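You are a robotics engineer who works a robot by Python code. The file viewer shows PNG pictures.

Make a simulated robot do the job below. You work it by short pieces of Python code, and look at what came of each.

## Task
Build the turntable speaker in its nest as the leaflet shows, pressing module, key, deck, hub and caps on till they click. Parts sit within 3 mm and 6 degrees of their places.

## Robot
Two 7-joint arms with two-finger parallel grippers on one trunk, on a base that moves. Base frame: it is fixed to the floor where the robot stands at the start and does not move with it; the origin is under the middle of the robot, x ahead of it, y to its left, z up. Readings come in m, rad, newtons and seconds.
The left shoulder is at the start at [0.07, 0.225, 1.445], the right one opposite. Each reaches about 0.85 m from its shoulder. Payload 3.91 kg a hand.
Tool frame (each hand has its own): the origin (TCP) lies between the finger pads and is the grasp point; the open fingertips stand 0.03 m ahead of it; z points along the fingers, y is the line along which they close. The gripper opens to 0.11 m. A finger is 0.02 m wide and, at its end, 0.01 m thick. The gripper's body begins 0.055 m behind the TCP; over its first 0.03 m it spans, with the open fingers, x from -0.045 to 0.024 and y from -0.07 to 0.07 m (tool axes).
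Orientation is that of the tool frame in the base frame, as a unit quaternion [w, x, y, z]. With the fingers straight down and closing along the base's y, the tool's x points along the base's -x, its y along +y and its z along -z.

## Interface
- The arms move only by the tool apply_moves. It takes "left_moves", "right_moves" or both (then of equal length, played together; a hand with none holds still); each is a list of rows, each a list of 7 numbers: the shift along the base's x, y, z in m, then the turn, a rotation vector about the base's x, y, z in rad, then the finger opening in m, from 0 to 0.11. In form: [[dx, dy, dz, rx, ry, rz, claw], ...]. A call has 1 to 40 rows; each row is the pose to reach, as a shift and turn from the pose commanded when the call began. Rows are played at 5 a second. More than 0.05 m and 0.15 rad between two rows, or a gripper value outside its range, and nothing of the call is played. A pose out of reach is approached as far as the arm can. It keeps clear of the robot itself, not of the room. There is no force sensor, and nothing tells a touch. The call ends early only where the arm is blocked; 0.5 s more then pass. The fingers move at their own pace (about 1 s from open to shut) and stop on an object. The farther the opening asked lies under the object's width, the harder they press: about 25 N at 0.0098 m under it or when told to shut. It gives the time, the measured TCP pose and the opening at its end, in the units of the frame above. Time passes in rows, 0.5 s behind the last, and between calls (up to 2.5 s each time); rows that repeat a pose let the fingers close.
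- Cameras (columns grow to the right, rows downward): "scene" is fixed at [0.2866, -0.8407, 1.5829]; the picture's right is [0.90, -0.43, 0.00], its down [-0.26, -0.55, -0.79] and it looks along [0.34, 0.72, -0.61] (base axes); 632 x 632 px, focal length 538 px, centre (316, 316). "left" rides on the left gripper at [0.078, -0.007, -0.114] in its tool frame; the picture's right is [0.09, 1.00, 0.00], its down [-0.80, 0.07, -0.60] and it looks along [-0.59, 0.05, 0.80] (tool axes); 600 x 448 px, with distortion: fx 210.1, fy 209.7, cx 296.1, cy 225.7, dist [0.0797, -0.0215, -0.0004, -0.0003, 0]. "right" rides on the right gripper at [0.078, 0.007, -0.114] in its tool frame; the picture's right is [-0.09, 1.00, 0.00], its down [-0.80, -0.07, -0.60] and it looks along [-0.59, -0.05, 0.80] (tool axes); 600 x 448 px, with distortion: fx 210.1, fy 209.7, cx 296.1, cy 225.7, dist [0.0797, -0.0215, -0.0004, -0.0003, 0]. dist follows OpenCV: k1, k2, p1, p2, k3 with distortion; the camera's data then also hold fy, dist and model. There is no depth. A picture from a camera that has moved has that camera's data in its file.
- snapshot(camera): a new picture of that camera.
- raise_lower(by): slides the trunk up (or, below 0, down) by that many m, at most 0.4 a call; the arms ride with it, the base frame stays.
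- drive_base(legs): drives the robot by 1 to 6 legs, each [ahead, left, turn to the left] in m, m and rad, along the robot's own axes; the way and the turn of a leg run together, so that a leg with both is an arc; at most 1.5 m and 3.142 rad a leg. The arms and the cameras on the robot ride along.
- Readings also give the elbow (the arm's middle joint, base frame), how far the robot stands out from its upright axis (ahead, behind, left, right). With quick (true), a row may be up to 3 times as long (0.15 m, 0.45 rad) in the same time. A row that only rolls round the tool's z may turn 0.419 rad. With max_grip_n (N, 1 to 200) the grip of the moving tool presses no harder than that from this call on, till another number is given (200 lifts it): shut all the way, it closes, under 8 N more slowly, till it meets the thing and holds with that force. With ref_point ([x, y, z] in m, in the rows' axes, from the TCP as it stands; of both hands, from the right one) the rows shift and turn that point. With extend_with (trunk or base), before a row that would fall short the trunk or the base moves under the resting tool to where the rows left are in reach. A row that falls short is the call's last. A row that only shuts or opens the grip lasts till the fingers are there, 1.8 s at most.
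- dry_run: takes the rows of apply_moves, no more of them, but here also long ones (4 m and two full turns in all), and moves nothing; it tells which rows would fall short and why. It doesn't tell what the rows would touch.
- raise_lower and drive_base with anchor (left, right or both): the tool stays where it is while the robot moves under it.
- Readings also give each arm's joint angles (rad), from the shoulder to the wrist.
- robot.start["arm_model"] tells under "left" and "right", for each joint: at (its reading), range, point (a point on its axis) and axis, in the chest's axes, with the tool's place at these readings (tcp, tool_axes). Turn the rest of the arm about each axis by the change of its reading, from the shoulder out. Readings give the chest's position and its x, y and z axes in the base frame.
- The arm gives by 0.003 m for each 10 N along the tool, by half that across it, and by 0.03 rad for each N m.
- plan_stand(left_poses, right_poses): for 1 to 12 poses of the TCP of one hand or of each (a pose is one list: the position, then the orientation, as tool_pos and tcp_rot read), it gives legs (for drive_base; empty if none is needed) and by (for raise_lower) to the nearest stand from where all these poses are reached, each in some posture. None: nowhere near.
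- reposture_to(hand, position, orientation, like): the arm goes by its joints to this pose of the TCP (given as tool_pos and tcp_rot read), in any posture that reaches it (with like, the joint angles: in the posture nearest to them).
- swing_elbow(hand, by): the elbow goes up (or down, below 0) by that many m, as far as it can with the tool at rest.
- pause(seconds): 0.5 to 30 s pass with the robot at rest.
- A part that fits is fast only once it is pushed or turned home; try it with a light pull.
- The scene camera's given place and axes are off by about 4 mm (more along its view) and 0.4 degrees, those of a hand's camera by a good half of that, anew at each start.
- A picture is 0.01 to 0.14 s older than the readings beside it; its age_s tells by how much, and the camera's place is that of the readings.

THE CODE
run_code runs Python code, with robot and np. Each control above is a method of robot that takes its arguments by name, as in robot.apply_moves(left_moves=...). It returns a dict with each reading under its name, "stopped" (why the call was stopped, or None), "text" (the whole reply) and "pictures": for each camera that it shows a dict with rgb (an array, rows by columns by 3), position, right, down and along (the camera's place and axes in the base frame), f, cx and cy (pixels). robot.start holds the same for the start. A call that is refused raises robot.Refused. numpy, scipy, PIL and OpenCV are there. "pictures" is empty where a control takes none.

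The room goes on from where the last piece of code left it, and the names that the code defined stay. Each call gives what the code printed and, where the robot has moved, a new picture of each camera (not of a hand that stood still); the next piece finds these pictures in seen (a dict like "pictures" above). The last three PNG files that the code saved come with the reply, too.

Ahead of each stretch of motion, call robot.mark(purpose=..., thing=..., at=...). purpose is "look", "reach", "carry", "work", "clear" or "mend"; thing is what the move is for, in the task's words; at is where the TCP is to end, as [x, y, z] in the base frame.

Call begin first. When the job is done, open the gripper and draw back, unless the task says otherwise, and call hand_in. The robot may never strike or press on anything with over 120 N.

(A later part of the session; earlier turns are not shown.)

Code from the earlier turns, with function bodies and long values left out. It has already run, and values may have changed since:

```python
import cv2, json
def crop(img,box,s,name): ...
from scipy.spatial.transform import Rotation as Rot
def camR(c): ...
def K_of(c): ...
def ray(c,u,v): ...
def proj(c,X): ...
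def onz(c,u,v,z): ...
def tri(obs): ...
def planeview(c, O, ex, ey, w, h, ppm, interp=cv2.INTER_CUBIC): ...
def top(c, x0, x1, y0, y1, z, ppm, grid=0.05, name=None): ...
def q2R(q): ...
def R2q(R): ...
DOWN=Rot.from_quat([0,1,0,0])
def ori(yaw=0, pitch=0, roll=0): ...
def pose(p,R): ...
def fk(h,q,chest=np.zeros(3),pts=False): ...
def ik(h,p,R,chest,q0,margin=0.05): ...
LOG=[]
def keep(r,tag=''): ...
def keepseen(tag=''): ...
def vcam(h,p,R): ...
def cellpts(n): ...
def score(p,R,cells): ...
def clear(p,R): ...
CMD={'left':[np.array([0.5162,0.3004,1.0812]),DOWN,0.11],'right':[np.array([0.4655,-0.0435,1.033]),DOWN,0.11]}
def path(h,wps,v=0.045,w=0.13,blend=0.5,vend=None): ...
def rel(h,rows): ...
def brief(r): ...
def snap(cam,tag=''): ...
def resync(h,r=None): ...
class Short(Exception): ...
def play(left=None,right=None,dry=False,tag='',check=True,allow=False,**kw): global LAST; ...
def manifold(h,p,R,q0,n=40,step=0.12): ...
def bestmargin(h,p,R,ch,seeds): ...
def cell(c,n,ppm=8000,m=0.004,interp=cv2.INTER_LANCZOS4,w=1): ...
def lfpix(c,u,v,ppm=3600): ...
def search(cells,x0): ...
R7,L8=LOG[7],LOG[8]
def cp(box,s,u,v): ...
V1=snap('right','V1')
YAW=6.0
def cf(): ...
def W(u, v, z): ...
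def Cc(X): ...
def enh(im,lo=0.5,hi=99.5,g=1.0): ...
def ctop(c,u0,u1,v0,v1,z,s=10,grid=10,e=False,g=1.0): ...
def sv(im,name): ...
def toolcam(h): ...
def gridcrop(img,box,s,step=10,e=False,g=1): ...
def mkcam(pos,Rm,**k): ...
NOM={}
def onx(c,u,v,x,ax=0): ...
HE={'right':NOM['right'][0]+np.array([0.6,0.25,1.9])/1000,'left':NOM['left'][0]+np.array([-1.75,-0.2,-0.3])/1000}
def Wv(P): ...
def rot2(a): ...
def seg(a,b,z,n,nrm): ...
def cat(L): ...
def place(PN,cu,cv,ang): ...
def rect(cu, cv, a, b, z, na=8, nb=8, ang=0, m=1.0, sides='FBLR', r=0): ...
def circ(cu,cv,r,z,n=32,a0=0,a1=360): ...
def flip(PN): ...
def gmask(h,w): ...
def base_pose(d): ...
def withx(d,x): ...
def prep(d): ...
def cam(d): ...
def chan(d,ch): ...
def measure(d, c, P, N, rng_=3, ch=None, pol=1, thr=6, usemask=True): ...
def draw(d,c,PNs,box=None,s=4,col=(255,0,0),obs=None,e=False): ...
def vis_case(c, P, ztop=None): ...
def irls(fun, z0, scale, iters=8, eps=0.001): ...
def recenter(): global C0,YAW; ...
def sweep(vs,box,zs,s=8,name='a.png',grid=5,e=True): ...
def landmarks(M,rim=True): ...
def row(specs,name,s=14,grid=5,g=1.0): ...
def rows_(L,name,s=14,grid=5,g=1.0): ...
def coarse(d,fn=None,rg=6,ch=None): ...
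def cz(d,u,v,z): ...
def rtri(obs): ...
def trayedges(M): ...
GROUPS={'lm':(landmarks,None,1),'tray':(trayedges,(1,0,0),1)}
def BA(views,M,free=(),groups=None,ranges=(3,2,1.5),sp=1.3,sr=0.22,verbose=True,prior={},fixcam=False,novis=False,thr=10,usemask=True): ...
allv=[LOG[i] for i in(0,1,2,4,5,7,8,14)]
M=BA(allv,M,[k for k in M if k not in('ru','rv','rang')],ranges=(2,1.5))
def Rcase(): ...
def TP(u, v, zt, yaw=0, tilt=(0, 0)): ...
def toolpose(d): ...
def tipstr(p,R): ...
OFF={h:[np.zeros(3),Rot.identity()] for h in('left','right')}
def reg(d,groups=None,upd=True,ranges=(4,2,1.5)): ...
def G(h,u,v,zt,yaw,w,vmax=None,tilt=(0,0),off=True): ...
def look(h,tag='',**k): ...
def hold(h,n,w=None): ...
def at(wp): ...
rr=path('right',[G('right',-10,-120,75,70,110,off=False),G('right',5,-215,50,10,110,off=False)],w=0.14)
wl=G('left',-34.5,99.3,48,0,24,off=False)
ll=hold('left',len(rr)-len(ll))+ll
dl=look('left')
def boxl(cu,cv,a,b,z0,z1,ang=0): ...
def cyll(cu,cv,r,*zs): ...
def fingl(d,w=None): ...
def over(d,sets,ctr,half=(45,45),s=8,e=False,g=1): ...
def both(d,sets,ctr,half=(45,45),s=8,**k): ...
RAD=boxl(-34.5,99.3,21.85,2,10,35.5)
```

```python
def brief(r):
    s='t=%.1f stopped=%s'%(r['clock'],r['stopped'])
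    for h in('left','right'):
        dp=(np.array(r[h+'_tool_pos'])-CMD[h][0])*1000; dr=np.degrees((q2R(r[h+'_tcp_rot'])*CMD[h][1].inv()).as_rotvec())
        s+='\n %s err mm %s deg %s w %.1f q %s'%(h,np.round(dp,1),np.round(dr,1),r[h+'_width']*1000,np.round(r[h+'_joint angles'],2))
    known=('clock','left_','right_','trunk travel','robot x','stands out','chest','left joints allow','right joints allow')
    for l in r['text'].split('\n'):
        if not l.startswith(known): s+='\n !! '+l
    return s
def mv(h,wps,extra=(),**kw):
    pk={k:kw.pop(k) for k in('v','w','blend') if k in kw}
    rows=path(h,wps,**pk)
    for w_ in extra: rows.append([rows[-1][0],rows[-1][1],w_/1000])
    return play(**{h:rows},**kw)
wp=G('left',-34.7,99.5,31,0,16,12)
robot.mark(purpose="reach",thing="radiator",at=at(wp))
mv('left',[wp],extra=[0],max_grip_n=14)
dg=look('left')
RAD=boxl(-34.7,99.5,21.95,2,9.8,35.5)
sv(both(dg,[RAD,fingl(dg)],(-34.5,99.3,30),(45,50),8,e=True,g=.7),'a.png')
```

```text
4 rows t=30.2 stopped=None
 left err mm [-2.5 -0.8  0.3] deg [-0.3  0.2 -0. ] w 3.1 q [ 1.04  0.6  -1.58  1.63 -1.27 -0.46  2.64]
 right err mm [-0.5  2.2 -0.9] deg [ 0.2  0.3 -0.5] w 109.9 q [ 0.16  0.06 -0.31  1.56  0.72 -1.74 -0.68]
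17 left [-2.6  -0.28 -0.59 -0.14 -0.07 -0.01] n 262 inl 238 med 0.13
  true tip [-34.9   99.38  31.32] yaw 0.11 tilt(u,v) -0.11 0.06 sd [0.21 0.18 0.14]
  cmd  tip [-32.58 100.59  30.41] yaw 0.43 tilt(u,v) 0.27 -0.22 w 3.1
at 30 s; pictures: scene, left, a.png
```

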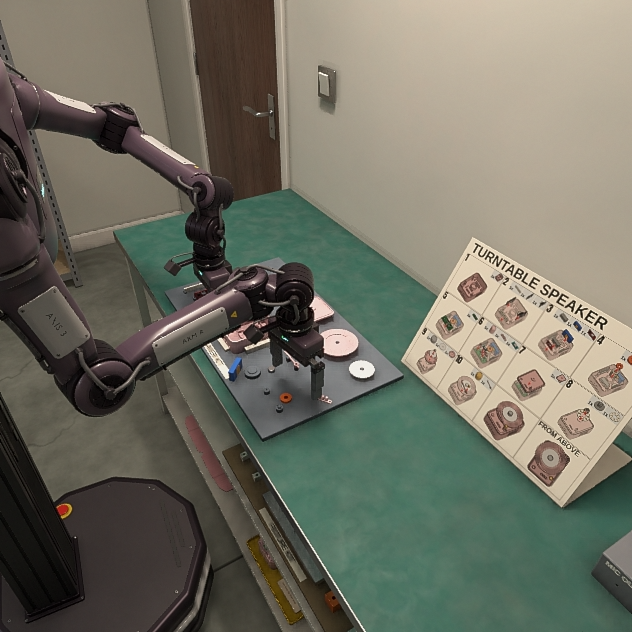

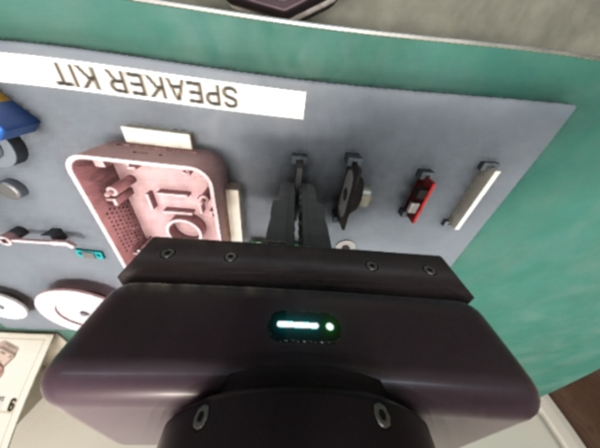

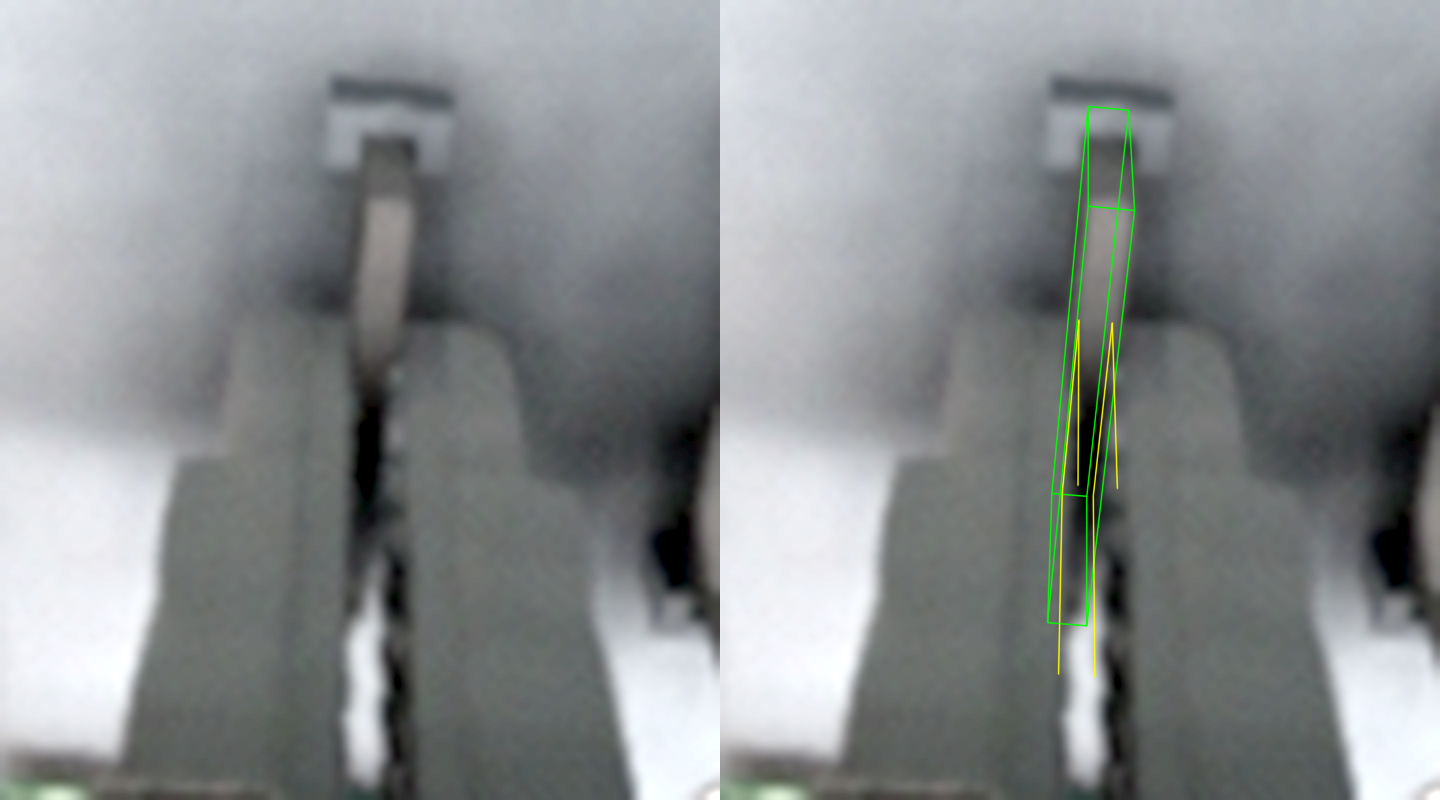

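```python
def totool(d,Ls):
    p,R=toolpose(d);return [R.inv().apply(X-p) for X in Ls]
def fromtool(d,Ls):
    p,R=toolpose(d);return [R.apply(X)+p for X in Ls]
def L_guide(u,v,su,sv_,z): # inner faces of an L guide
    return [Wv([[u,sv_*39.85,z],[u,v,z],[u+su*3.2,v,z]])]
ZG=34.1
SLOT_L=L_guide(-12.6,34.1,1,1,ZG)+L_guide(32.2,34.1,-1,1,ZG)+[Wv([[-12.6,39.85,ZG],[32.2,39.85,ZG]])]
SLOT_R=L_guide(-16.4,-35.6,1,-1,ZG)+L_guide(36.4,-35.6,-1,-1,ZG)+[Wv([[-16.4,-39.85,ZG],[36.4,-39.85,ZG]])]
HELD=totool(dg,boxl(-35.0,99.45,21.95,2,9.8,35.5))
wps=[G('left',-34.9,99.4,48,0,0,14),G('left',-30,92,76,0,0,25),G('left',5,42,77,0,0,30),G('left',9.8,35,72,0,0,15),G('left',9.8,35,59.5,0,0,10)]
robot.mark(purpose="carry",thing="radiator",at=at(wps[-1]))
mv('left',wps,blend=0.4)
d=look('left')
def held(d): 
    X=np.vstack(fromtool(d,HELD));c=Cc(X);print('held centre',np.round((c.max(0)+c.min(0))/2,2),'min',np.round(c.min(0),2),'max',np.round(c.max(0),2));return fromtool(d,HELD)
sv(both(d,[held(d),SLOT_L],(5,37,45),(40,45),9,e=True,g=.7),'a.png')
```

```text
8 rows t=32.1 stopped=None
 left err mm [-0.5 -1.2  0.4] deg [-0.4  0.1  0.1] w 3.1 q [ 1.2   0.37 -1.65  1.42 -1.3  -0.31  2.7 ]
 right err mm [-0.1  2.3 -0.5] deg [ 0.2  0.3 -0.5] w 109.9 q [ 0.16  0.06 -0.31  1.56  0.72 -1.74 -0.68]
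18 left [-3.24  0.29  2.06 -0.21 -0.04 -0.05] n 231 inl 207 med 0.15
  true tip [ 9.99 34.79 59.25] yaw 0.15 tilt(u,v) -0.04 0.07 sd [0.18 0.13 0.14]
  cmd  tip [12.12 36.21 58.58] yaw 0.32 tilt(u,v) 0.38 -0.27 w 3.1
held centre [ 9.89 34.88 50.58] min [-12.07  32.85  37.72] max [31.85 36.91 63.44]
at 32 s; pictures: scene, left, a.png
```

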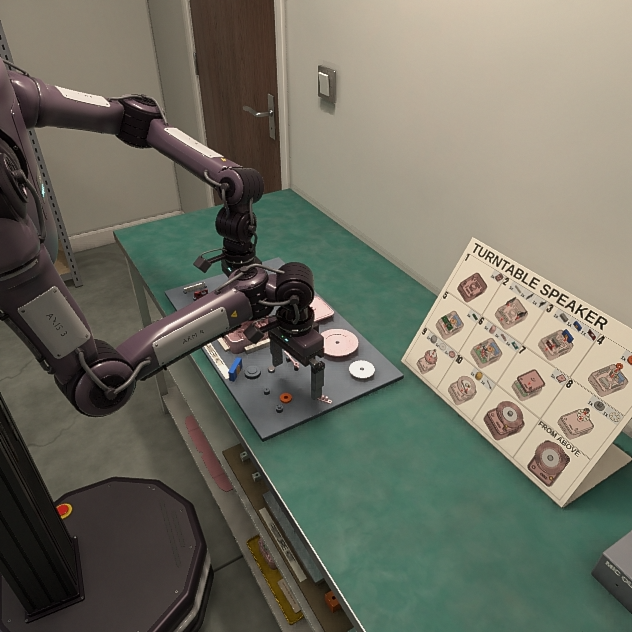

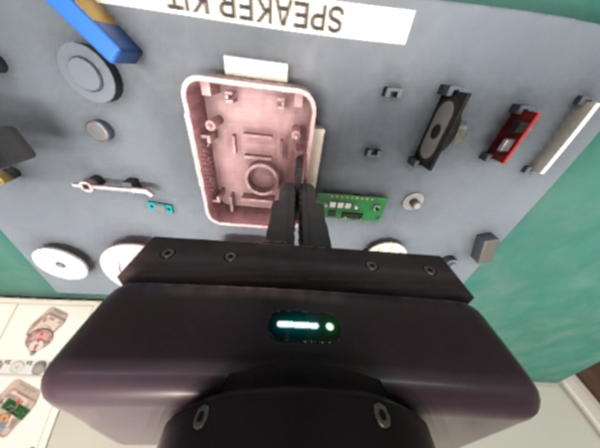

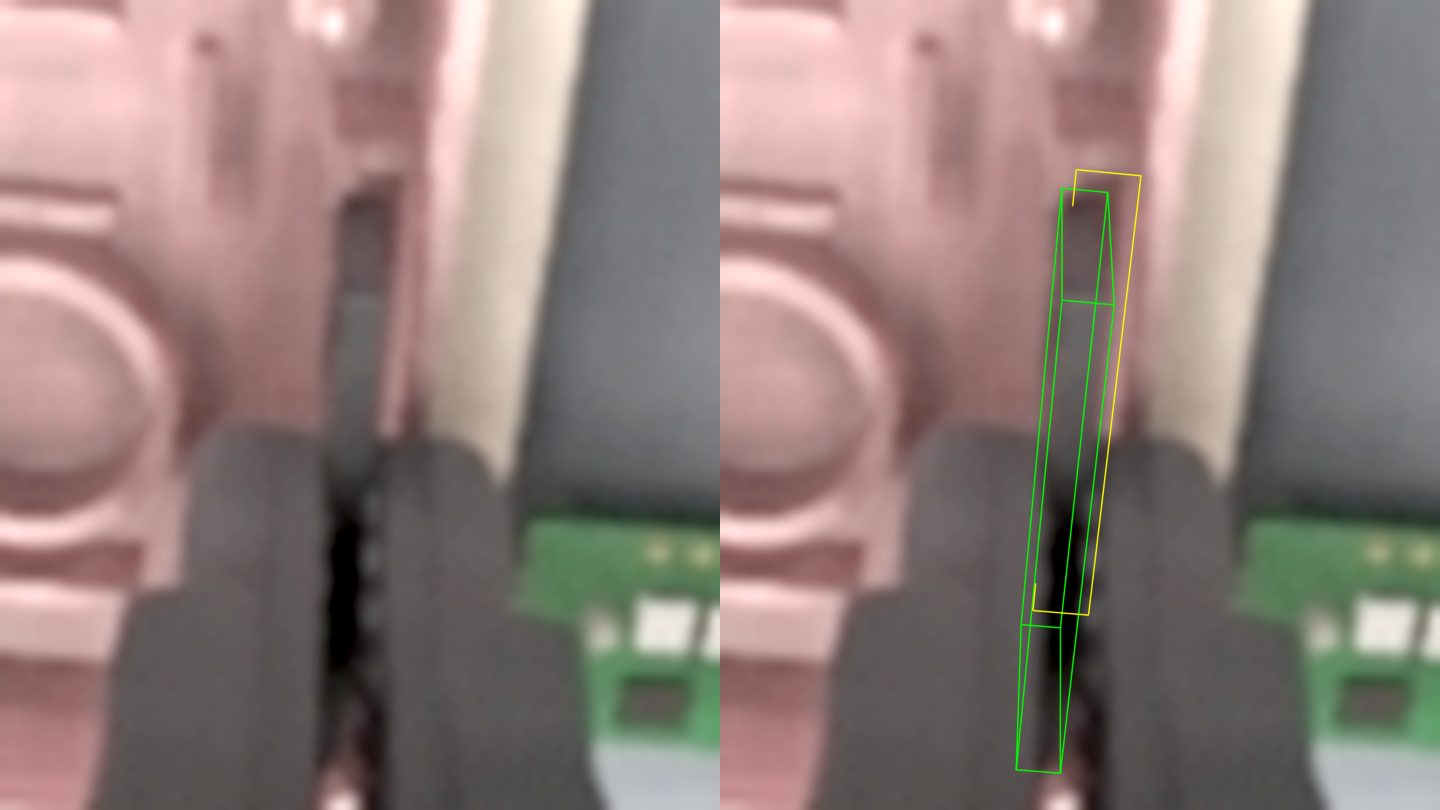

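```python
d2=look('right')
sv(both(d2,[fromtool(d,HELD),SLOT_L,fingl(d)],(9,37,45),(45,45),8,e=True,g=.8),'a.png')
rows_([[(d,(-58,58,-45,45),z) for z in(26.1,34.1)]],'b.png',8,grid=10)
```

```text
19 right [-1.46  1.45  0.12 -0.21  0.18 -0.12] n 183 inl 168 med 0.18
  true tip [   4.8  -212.03   49.77] yaw 9.61 tilt(u,v) 0.07 0.48 sd [0.34 0.28 0.17]
  cmd  tip [   5. -215.   50.] yaw 10.00 tilt(u,v) -0.00 0.00 w 109.9
at 32 s; pictures: a.png, b.png
```

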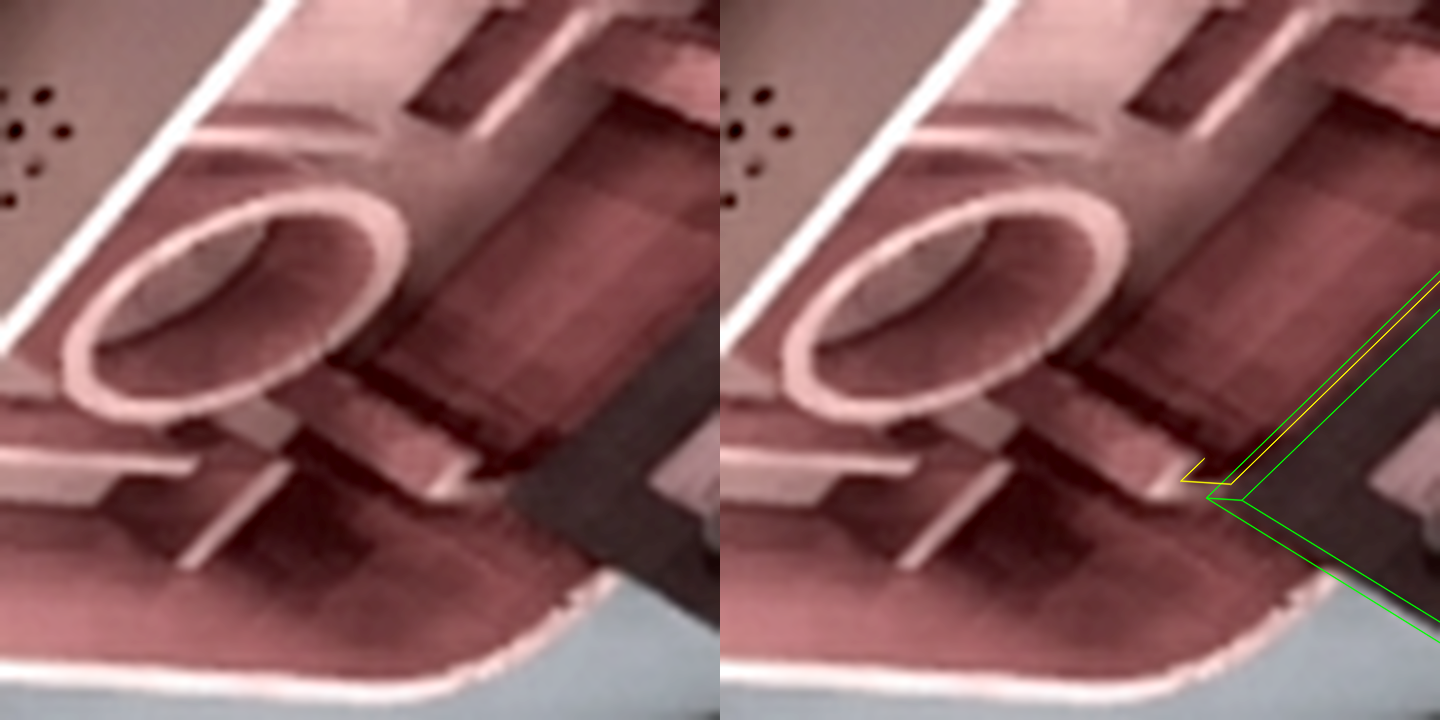

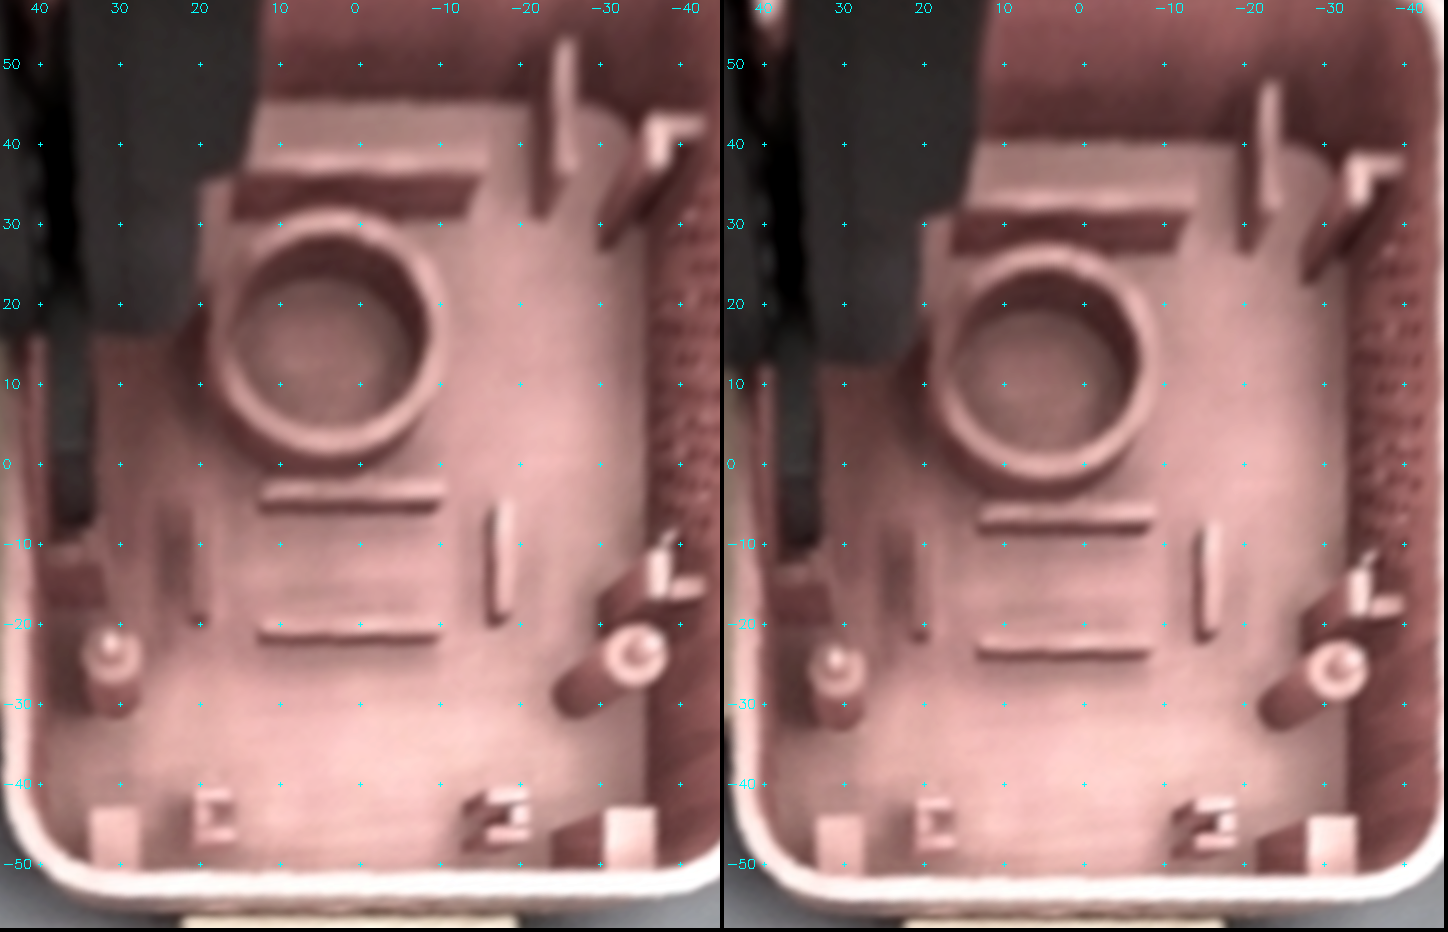

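```python
wps=[G('left',9.9,36.9,58.3,0,0,3),G('left',9.9,36.9,47.0,0,0,4)]
robot.mark(purpose="carry",thing="radiator",at=at(wps[-1]))
mv('left',wps,blend=0.25)
d=look('left');d2=look('right')
sv(np.vstack([both(d,[held(d),SLOT_L],(5,37,40),(40,35),9,e=True,g=.7),both(d2,[fromtool(d,HELD),SLOT_L,fingl(d)],(9,37,40),(45,40),8,e=True,g=.8)]),'a.png')
```

```text
5 rows t=33.3 stopped=None
 left err mm [-0.6 -1.   2.1] deg [-0.4  0.2  0.2] w 3.1 q [ 1.18  0.37 -1.66  1.4  -1.28 -0.32  2.68]
 right err mm [-0.2  2.4 -0.4] deg [ 0.2  0.3 -0.5] w 109.9 q [ 0.16  0.06 -0.31  1.56  0.72 -1.74 -0.68]
20 left [-1.86  0.7   1.24 -0.16  0.22 -0.11] n 221 inl 191 med 0.18
  true tip [ 9.48 37.48 48.78] yaw 0.11 tilt(u,v) -0.08 0.26 sd [0.17 0.13 0.13]
  cmd  tip [12.03 38.32 46.33] yaw 0.17 tilt(u,v) 0.42 -0.35 w 3.1
21 right [-1.08  0.94 -0.09 -0.12  0.29 -0.17] n 185 inl 166 med 0.15
  true tip [   4.83 -212.24   49.56] yaw 9.56 tilt(u,v) 0.19 0.57 sd [0.34 0.29 0.18]
  cmd  tip [   5. -215.   50.] yaw 10.00 tilt(u,v) -0.00 0.00 w 109.9
held centre [ 9.35 37.56 40.11] min [-12.64  35.55  27.18] max [31.35 39.57 53.04]
at 33 s; pictures: scene, left, a.png
```

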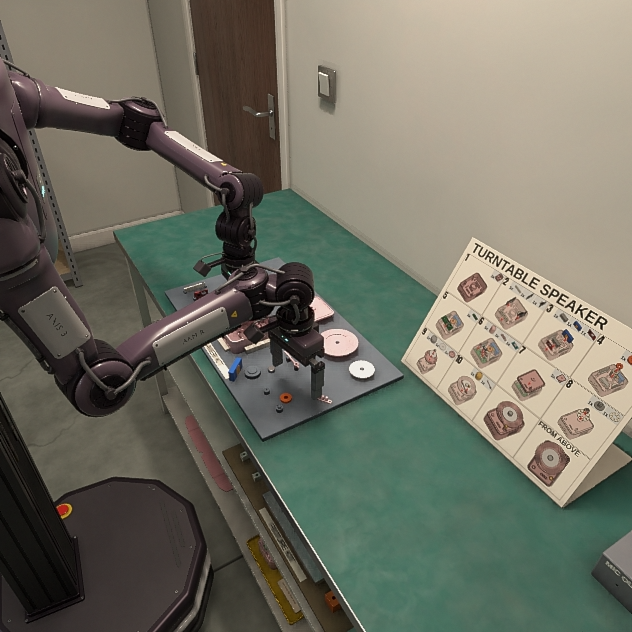

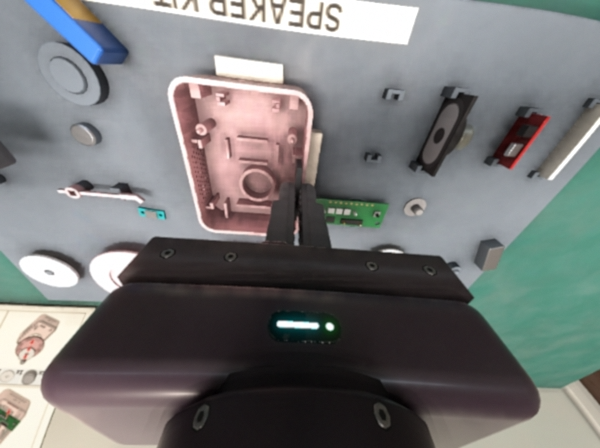

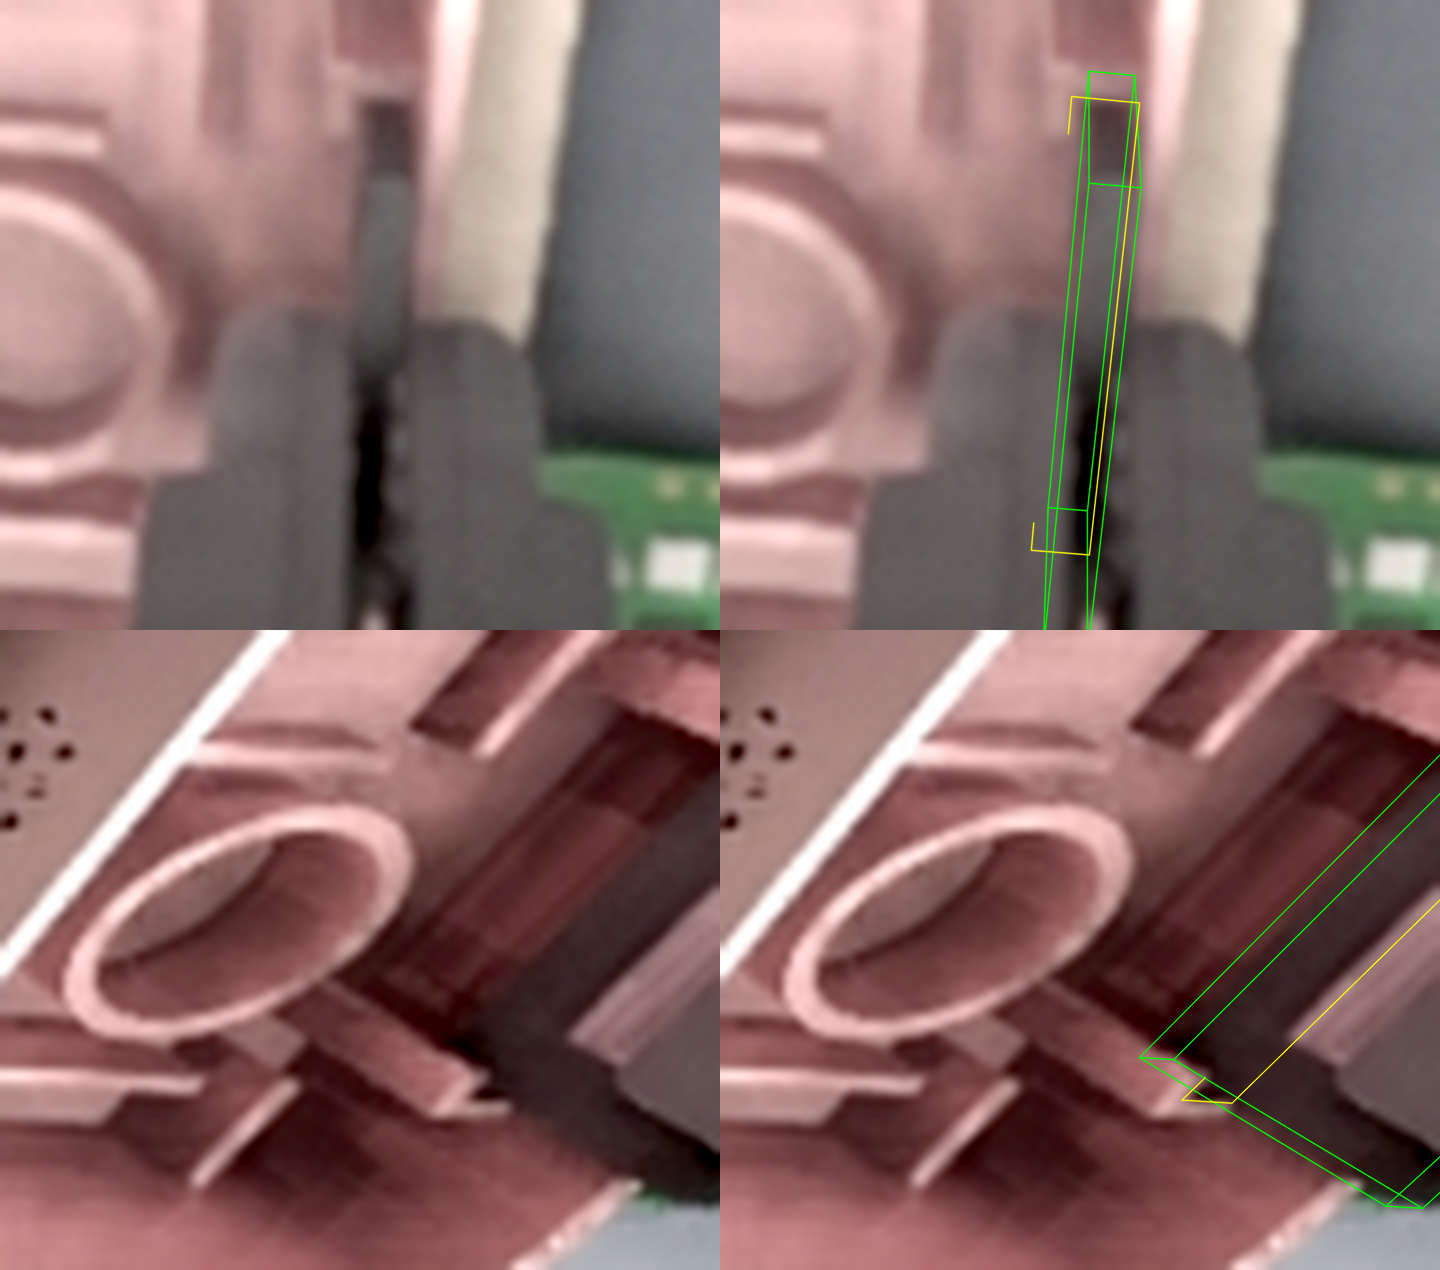

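```python
r=robot.snapshot(camera='left');print(r['text'])
d=look('left')
sv(both(d,[held(d),SLOT_L,fingl(d)],(5,37,40),(40,35),9,e=True,g=.7),'a.png')
```

```text
taken
22 left [-1.83  0.71  1.27 -0.15  0.23 -0.11] n 221 inl 189 med 0.16
  true tip [ 9.49 37.49 48.8 ] yaw 0.11 tilt(u,v) -0.08 0.27 sd [0.18 0.13 0.13]
  cmd  tip [12.03 38.32 46.33] yaw 0.17 tilt(u,v) 0.42 -0.35 w 3.1
held centre [ 9.36 37.57 40.12] min [-12.64  35.56  27.19] max [31.35 39.58 53.06]
at 33 s; pictures: a.png
```

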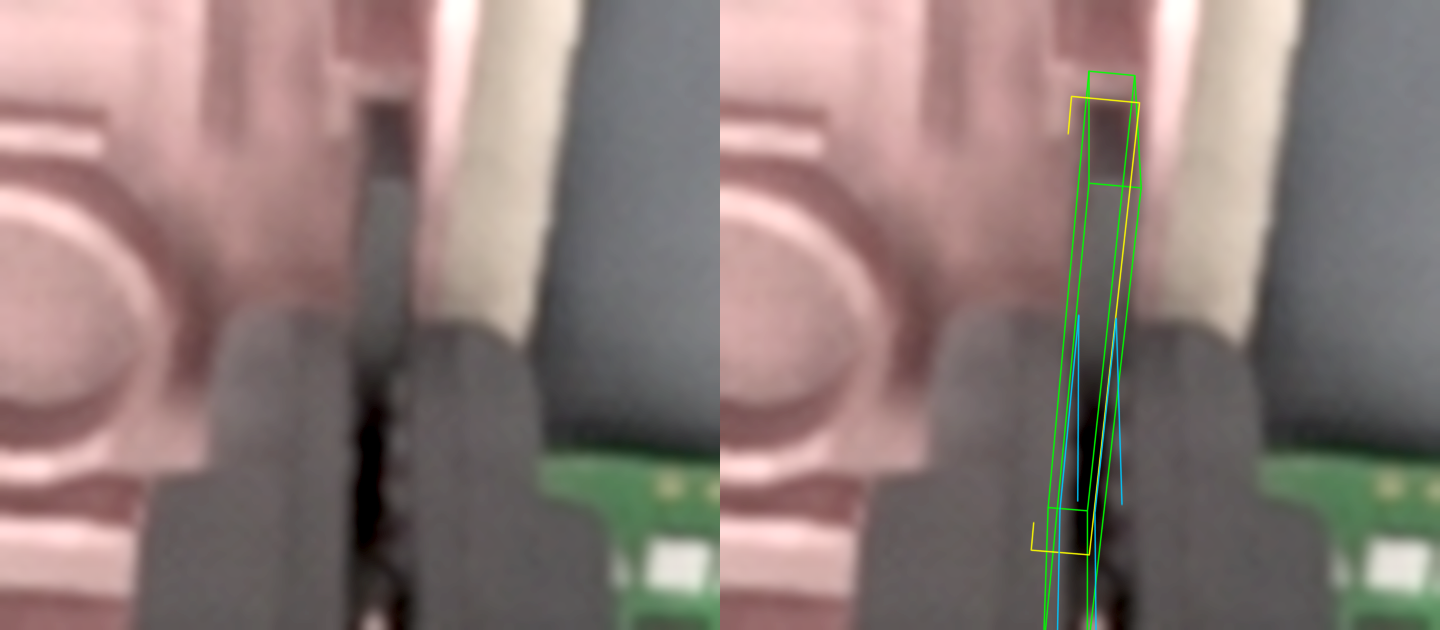

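```python
robot.mark(purpose="clear",thing="radiator",at=at(CMD['left']))
play(left=hold('left',1,10))
d=look('left',upd=False);d2=look('right')
RADIN=boxl(9.8,37.2,21.95,2,13.5,38)
sv(np.vstack([both(d,[RADIN,SLOT_L],(5,37,40),(40,35),9,e=True,g=.7),both(d2,[RADIN,SLOT_L,fingl(d)],(9,37,40),(45,40),8,e=True,g=.8)]),'a.png')
```

```text
1 rows t=34.1 stopped=None
 left err mm [-0.8 -1.2  0.1] deg [0.1 0.1 0.2] w 10.2 q [ 1.18  0.36 -1.66  1.4  -1.28 -0.33  2.69]
 right err mm [ 1.2  2.  -0.4] deg [ 0.2  0.3 -0.5] w 109.9 q [ 0.16  0.06 -0.31  1.56  0.72 -1.74 -0.68]
23 left [-2.4   0.49  1.92 -0.15  0.28  0.03] n 182 inl 154 med 0.17
  true tip [ 9.72 37.98 47.7 ] yaw 0.15 tilt(u,v) 0.29 0.05 sd [0.18 0.14 0.16]
  cmd  tip [12.03 38.32 46.33] yaw 0.17 tilt(u,v) 0.42 -0.35 w 10.2
24 right [ 0.2   1.08 -0.55 -0.09  0.12 -0.04] n 185 inl 157 med 0.16
  true tip [   5.11 -212.11   49.55] yaw 9.58 tilt(u,v) 0.19 0.61 sd [0.35 0.28 0.18]
  cmd  tip [   5. -215.   50.] yaw 10.00 tilt(u,v) -0.00 0.00 w 109.9
at 34 s; pictures: scene, left, a.png
```

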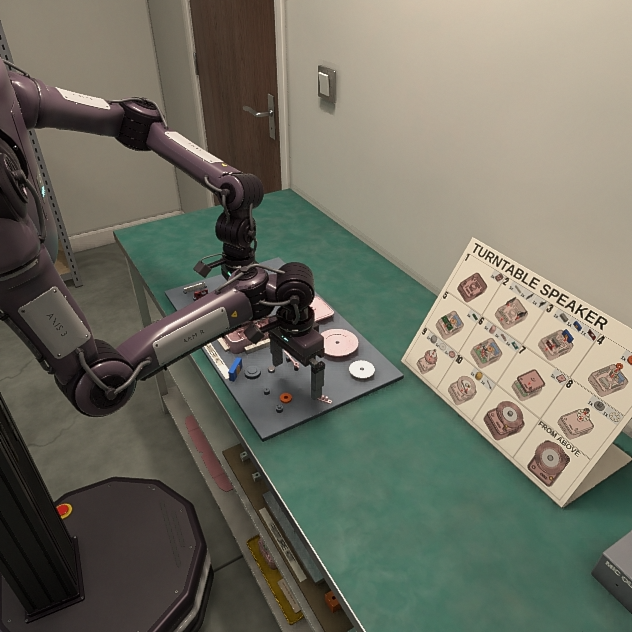

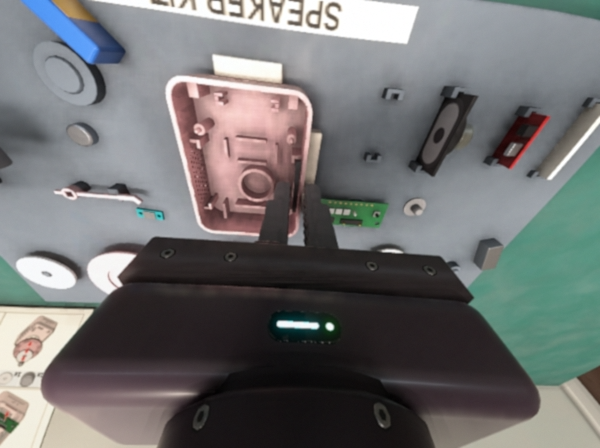

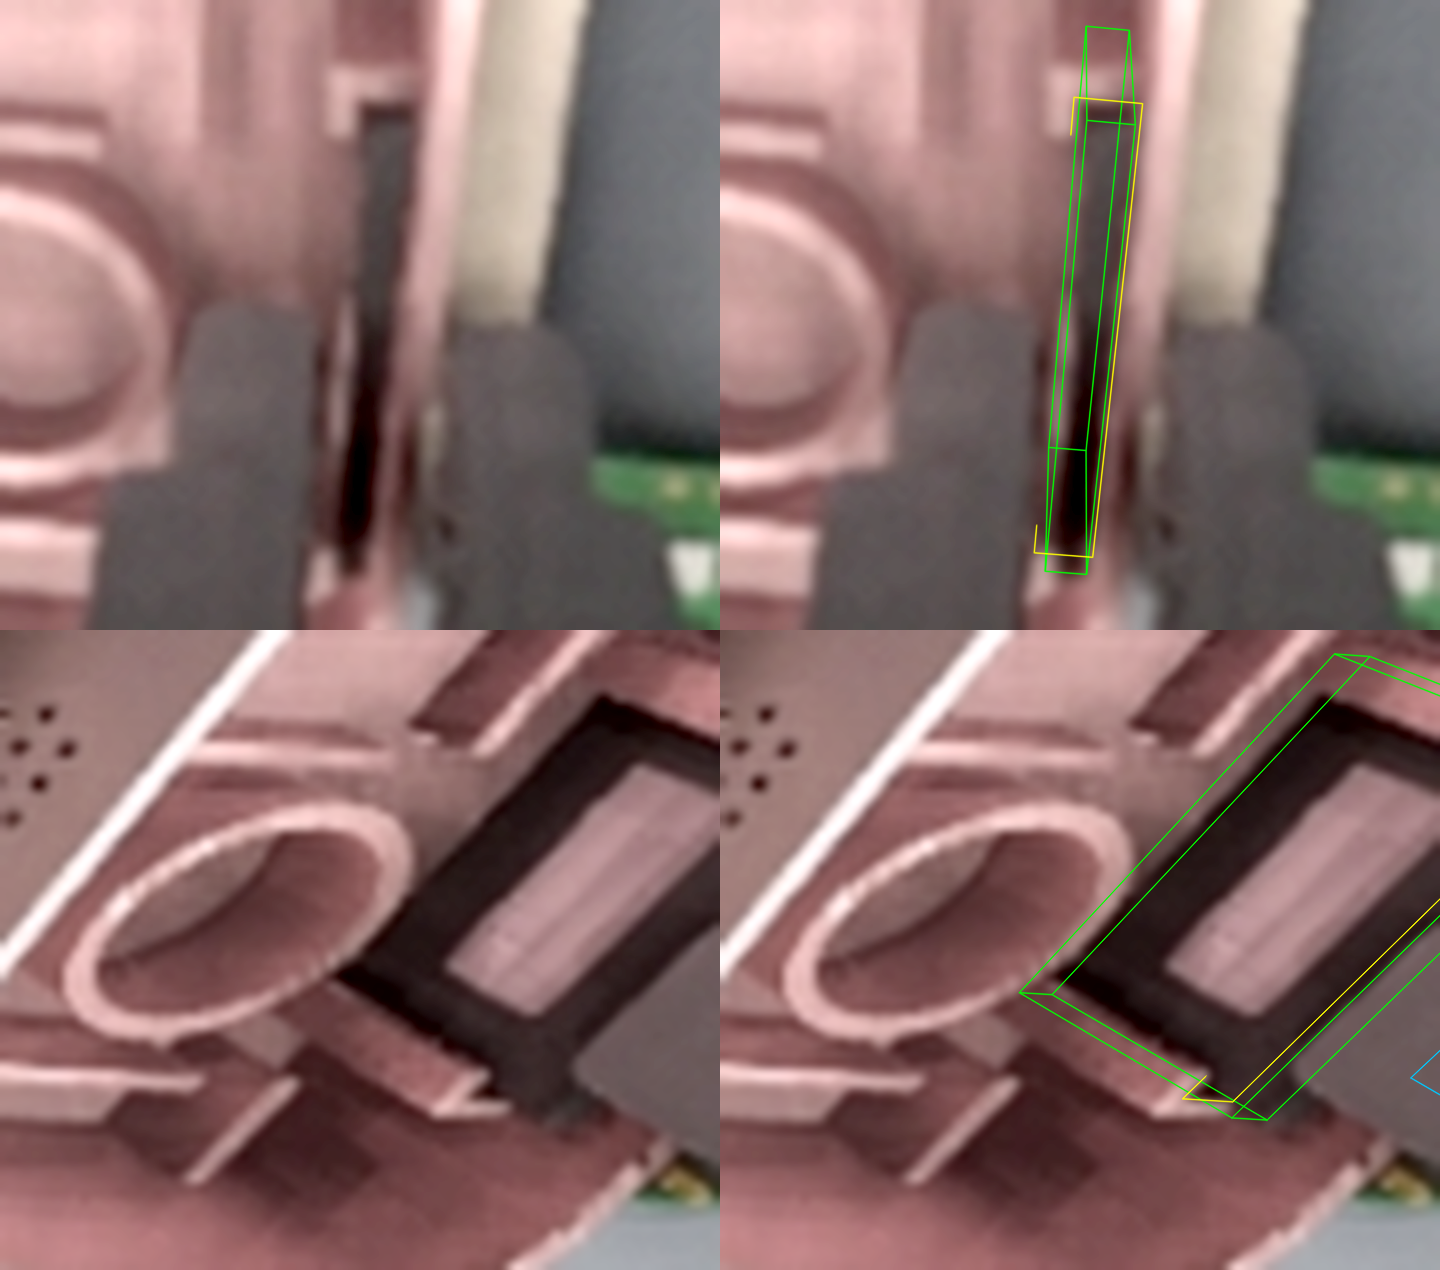

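```python
def fingbox(d,t=0.009,zt=0.03,hw=0.0093,w=None):
    p,R=toolpose(d);w=d['w'] if w is None else w;L=[]
    for s in(-1,1):
        for y in(s*w/2,s*(w/2+t)): L.append(R.apply([[hw,y,0.005],[hw,y,zt],[-hw,y,zt],[-hw,y,0.005]])+p)
        for x in(hw,-hw): L.append(R.apply([[x,s*w/2,zt],[x,s*(w/2+t),zt]])+p)
    return L
sv(both(d2,[fingbox(d),fingbox(d,zt=0.0328)],(19,25,50),(30,40),12,e=True,g=.7),'a.png')
c=cam(d2)
u=proj(c,W(19,25,50))[0];print(u)
sv(gridcrop(d2['rgb'],(540,170,600,270),12,5,True,.7),'b.png')
```

```text
[589.74357319 231.62400263]
at 34 s; pictures: a.png, b.png
```

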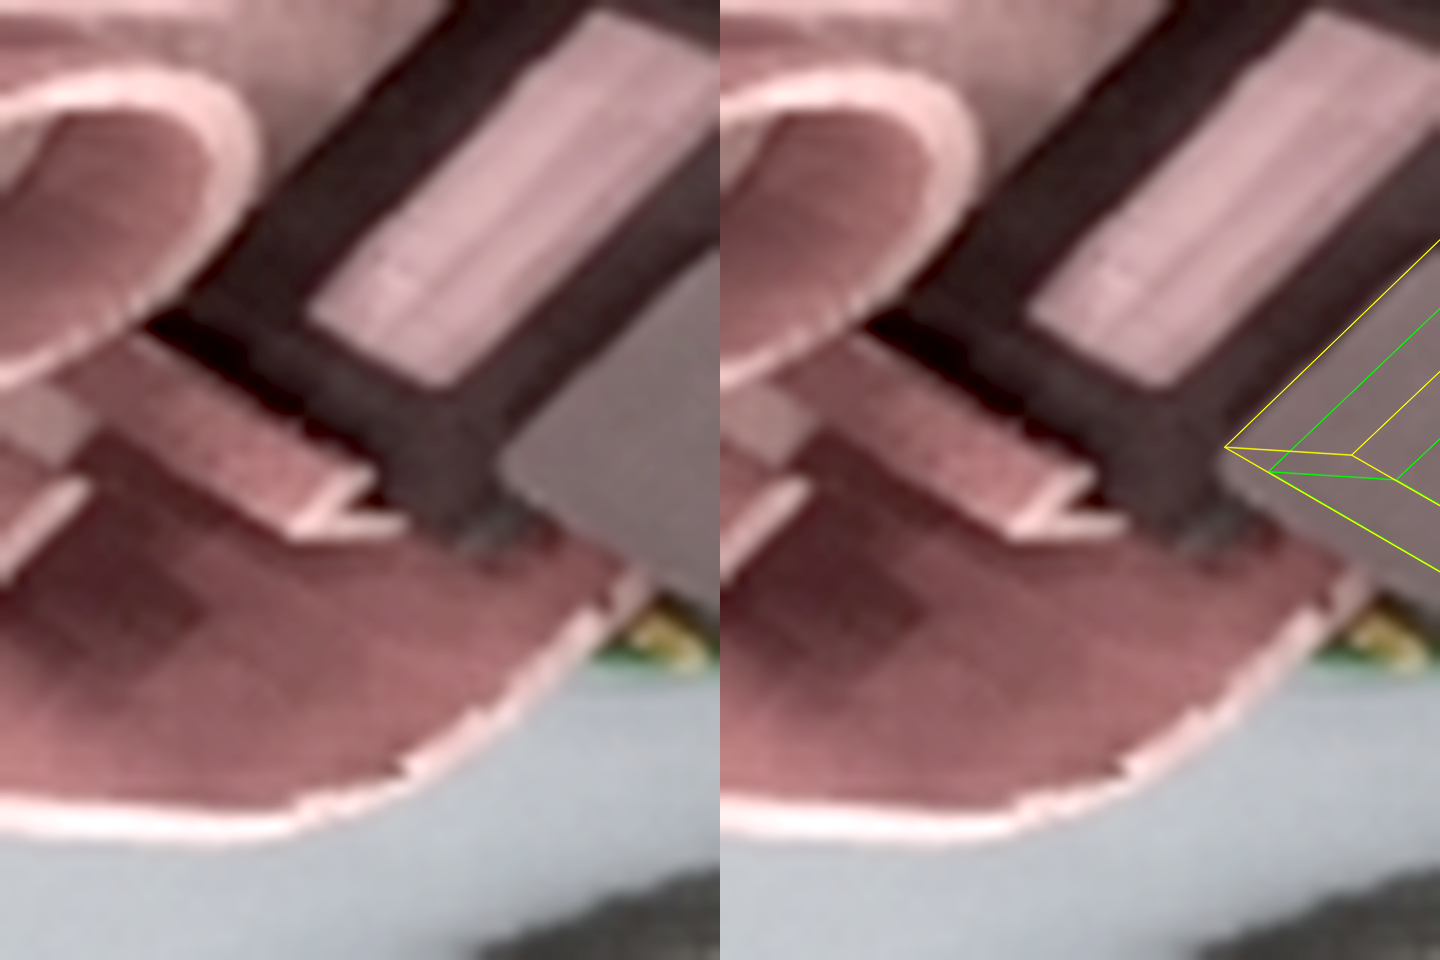

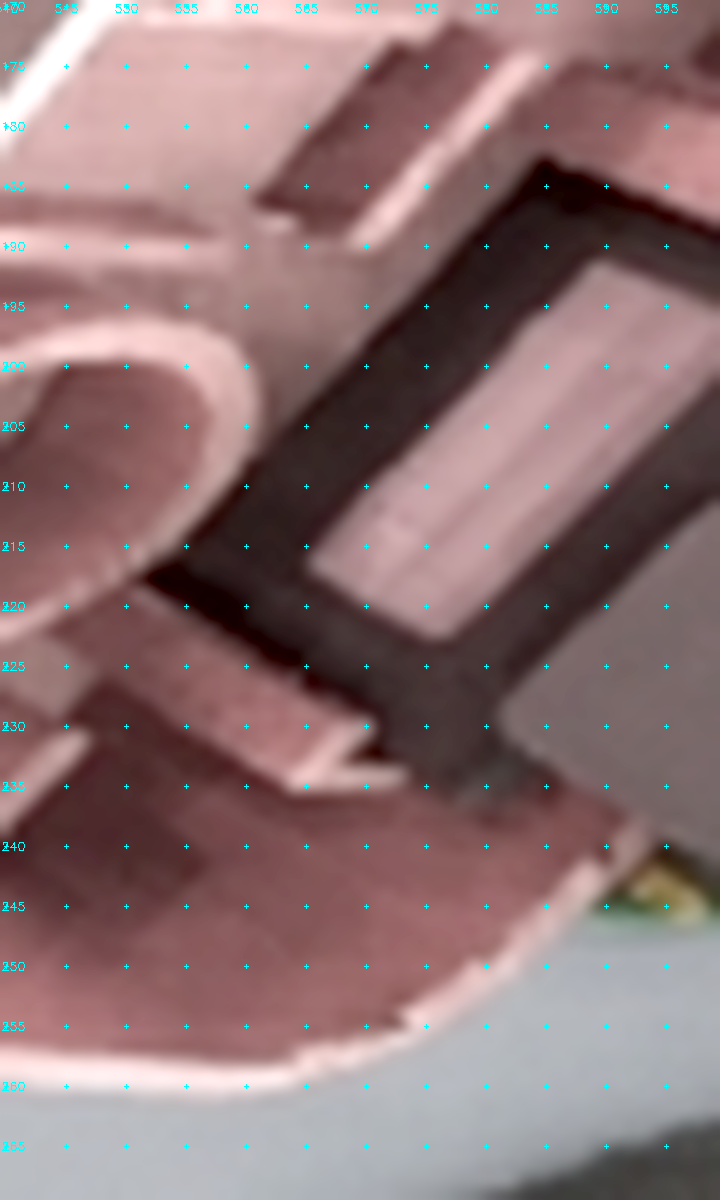

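```python
for h in HE: HE[h]=HE[h]+np.array([1.4,0,-2.7])/1000
def setoff(d):
    h=d['cam'];p,R=toolpose(d);c=d['cmd'];OFF[h]=[(p+R.apply([0,0,.03]))-(c[0]+c[1].apply([0,0,.03])),R*c[1].inv()]
    print(h,'off',np.round(Rcase().inv().apply(OFF[h][0])*1000,2),np.round(np.degrees(OFF[h][1].as_rotvec()),2))
for i in(15,17,18,23): setoff(LOG[i])
setoff(LOG[24]);setoff(LOG[17])
rows_([[(LOG[i],(-68,-2,128,160),37.4) for i in(8,15,17)]],'a.png',15,g=.6)
def side(d,u0,u1,z0,z1,v,s=12,grid=5,g=.7):
    eu,ev=cf();im=enh(planeview(cam(d),W(u0,v,z1),eu,[0,0,-1],(u1-u0)/1000,(z1-z0)/1000,s*1000,cv2.INTER_LANCZOS4),g=g).copy()
    for u in np.arange(np.ceil(u0/grid)*grid,u1,grid):
        cv2.putText(im,'%g'%u,(int((u-u0)*s)-10,12),0,.4,(0,255,255),1)
        for z in np.arange(np.ceil(z0/grid)*grid,z1,grid): cv2.drawMarker(im,(int((u-u0)*s),int((z1-z)*s)),(0,255,255),0,5,1)
    for z in np.arange(np.ceil(z0/grid)*grid,z1,grid): cv2.putText(im,'%g'%z,(1,int((z1-z)*s)+4),0,.4,(0,255,255),1)
    return im
sv(np.vstack([np.hstack([side(LOG[i],-66,-4,5,44,138.6) for i in(18,23)]),np.hstack([side(LOG[8],-66,-4,5,44,141.5),side(LOG[4],-66,-4,5,44,138.6)])]),'b.png')
```

```text
left off [-0.73 -1.11 -2.11] [-0.29  0.19 -0.43]
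left off [-0.92 -1.21 -1.78] [-0.41  0.23 -0.32]
left off [-0.73 -1.41 -2.03] [-0.45  0.3  -0.17]
left off [-0.91 -0.32 -1.33] [-0.17  0.38 -0.02]
right off [ 1.46  3.13 -3.16] [ 0.13  0.63 -0.43]
left off [-0.92 -1.21 -1.78] [-0.41  0.23 -0.32]
at 34 s; pictures: a.png, b.png
```

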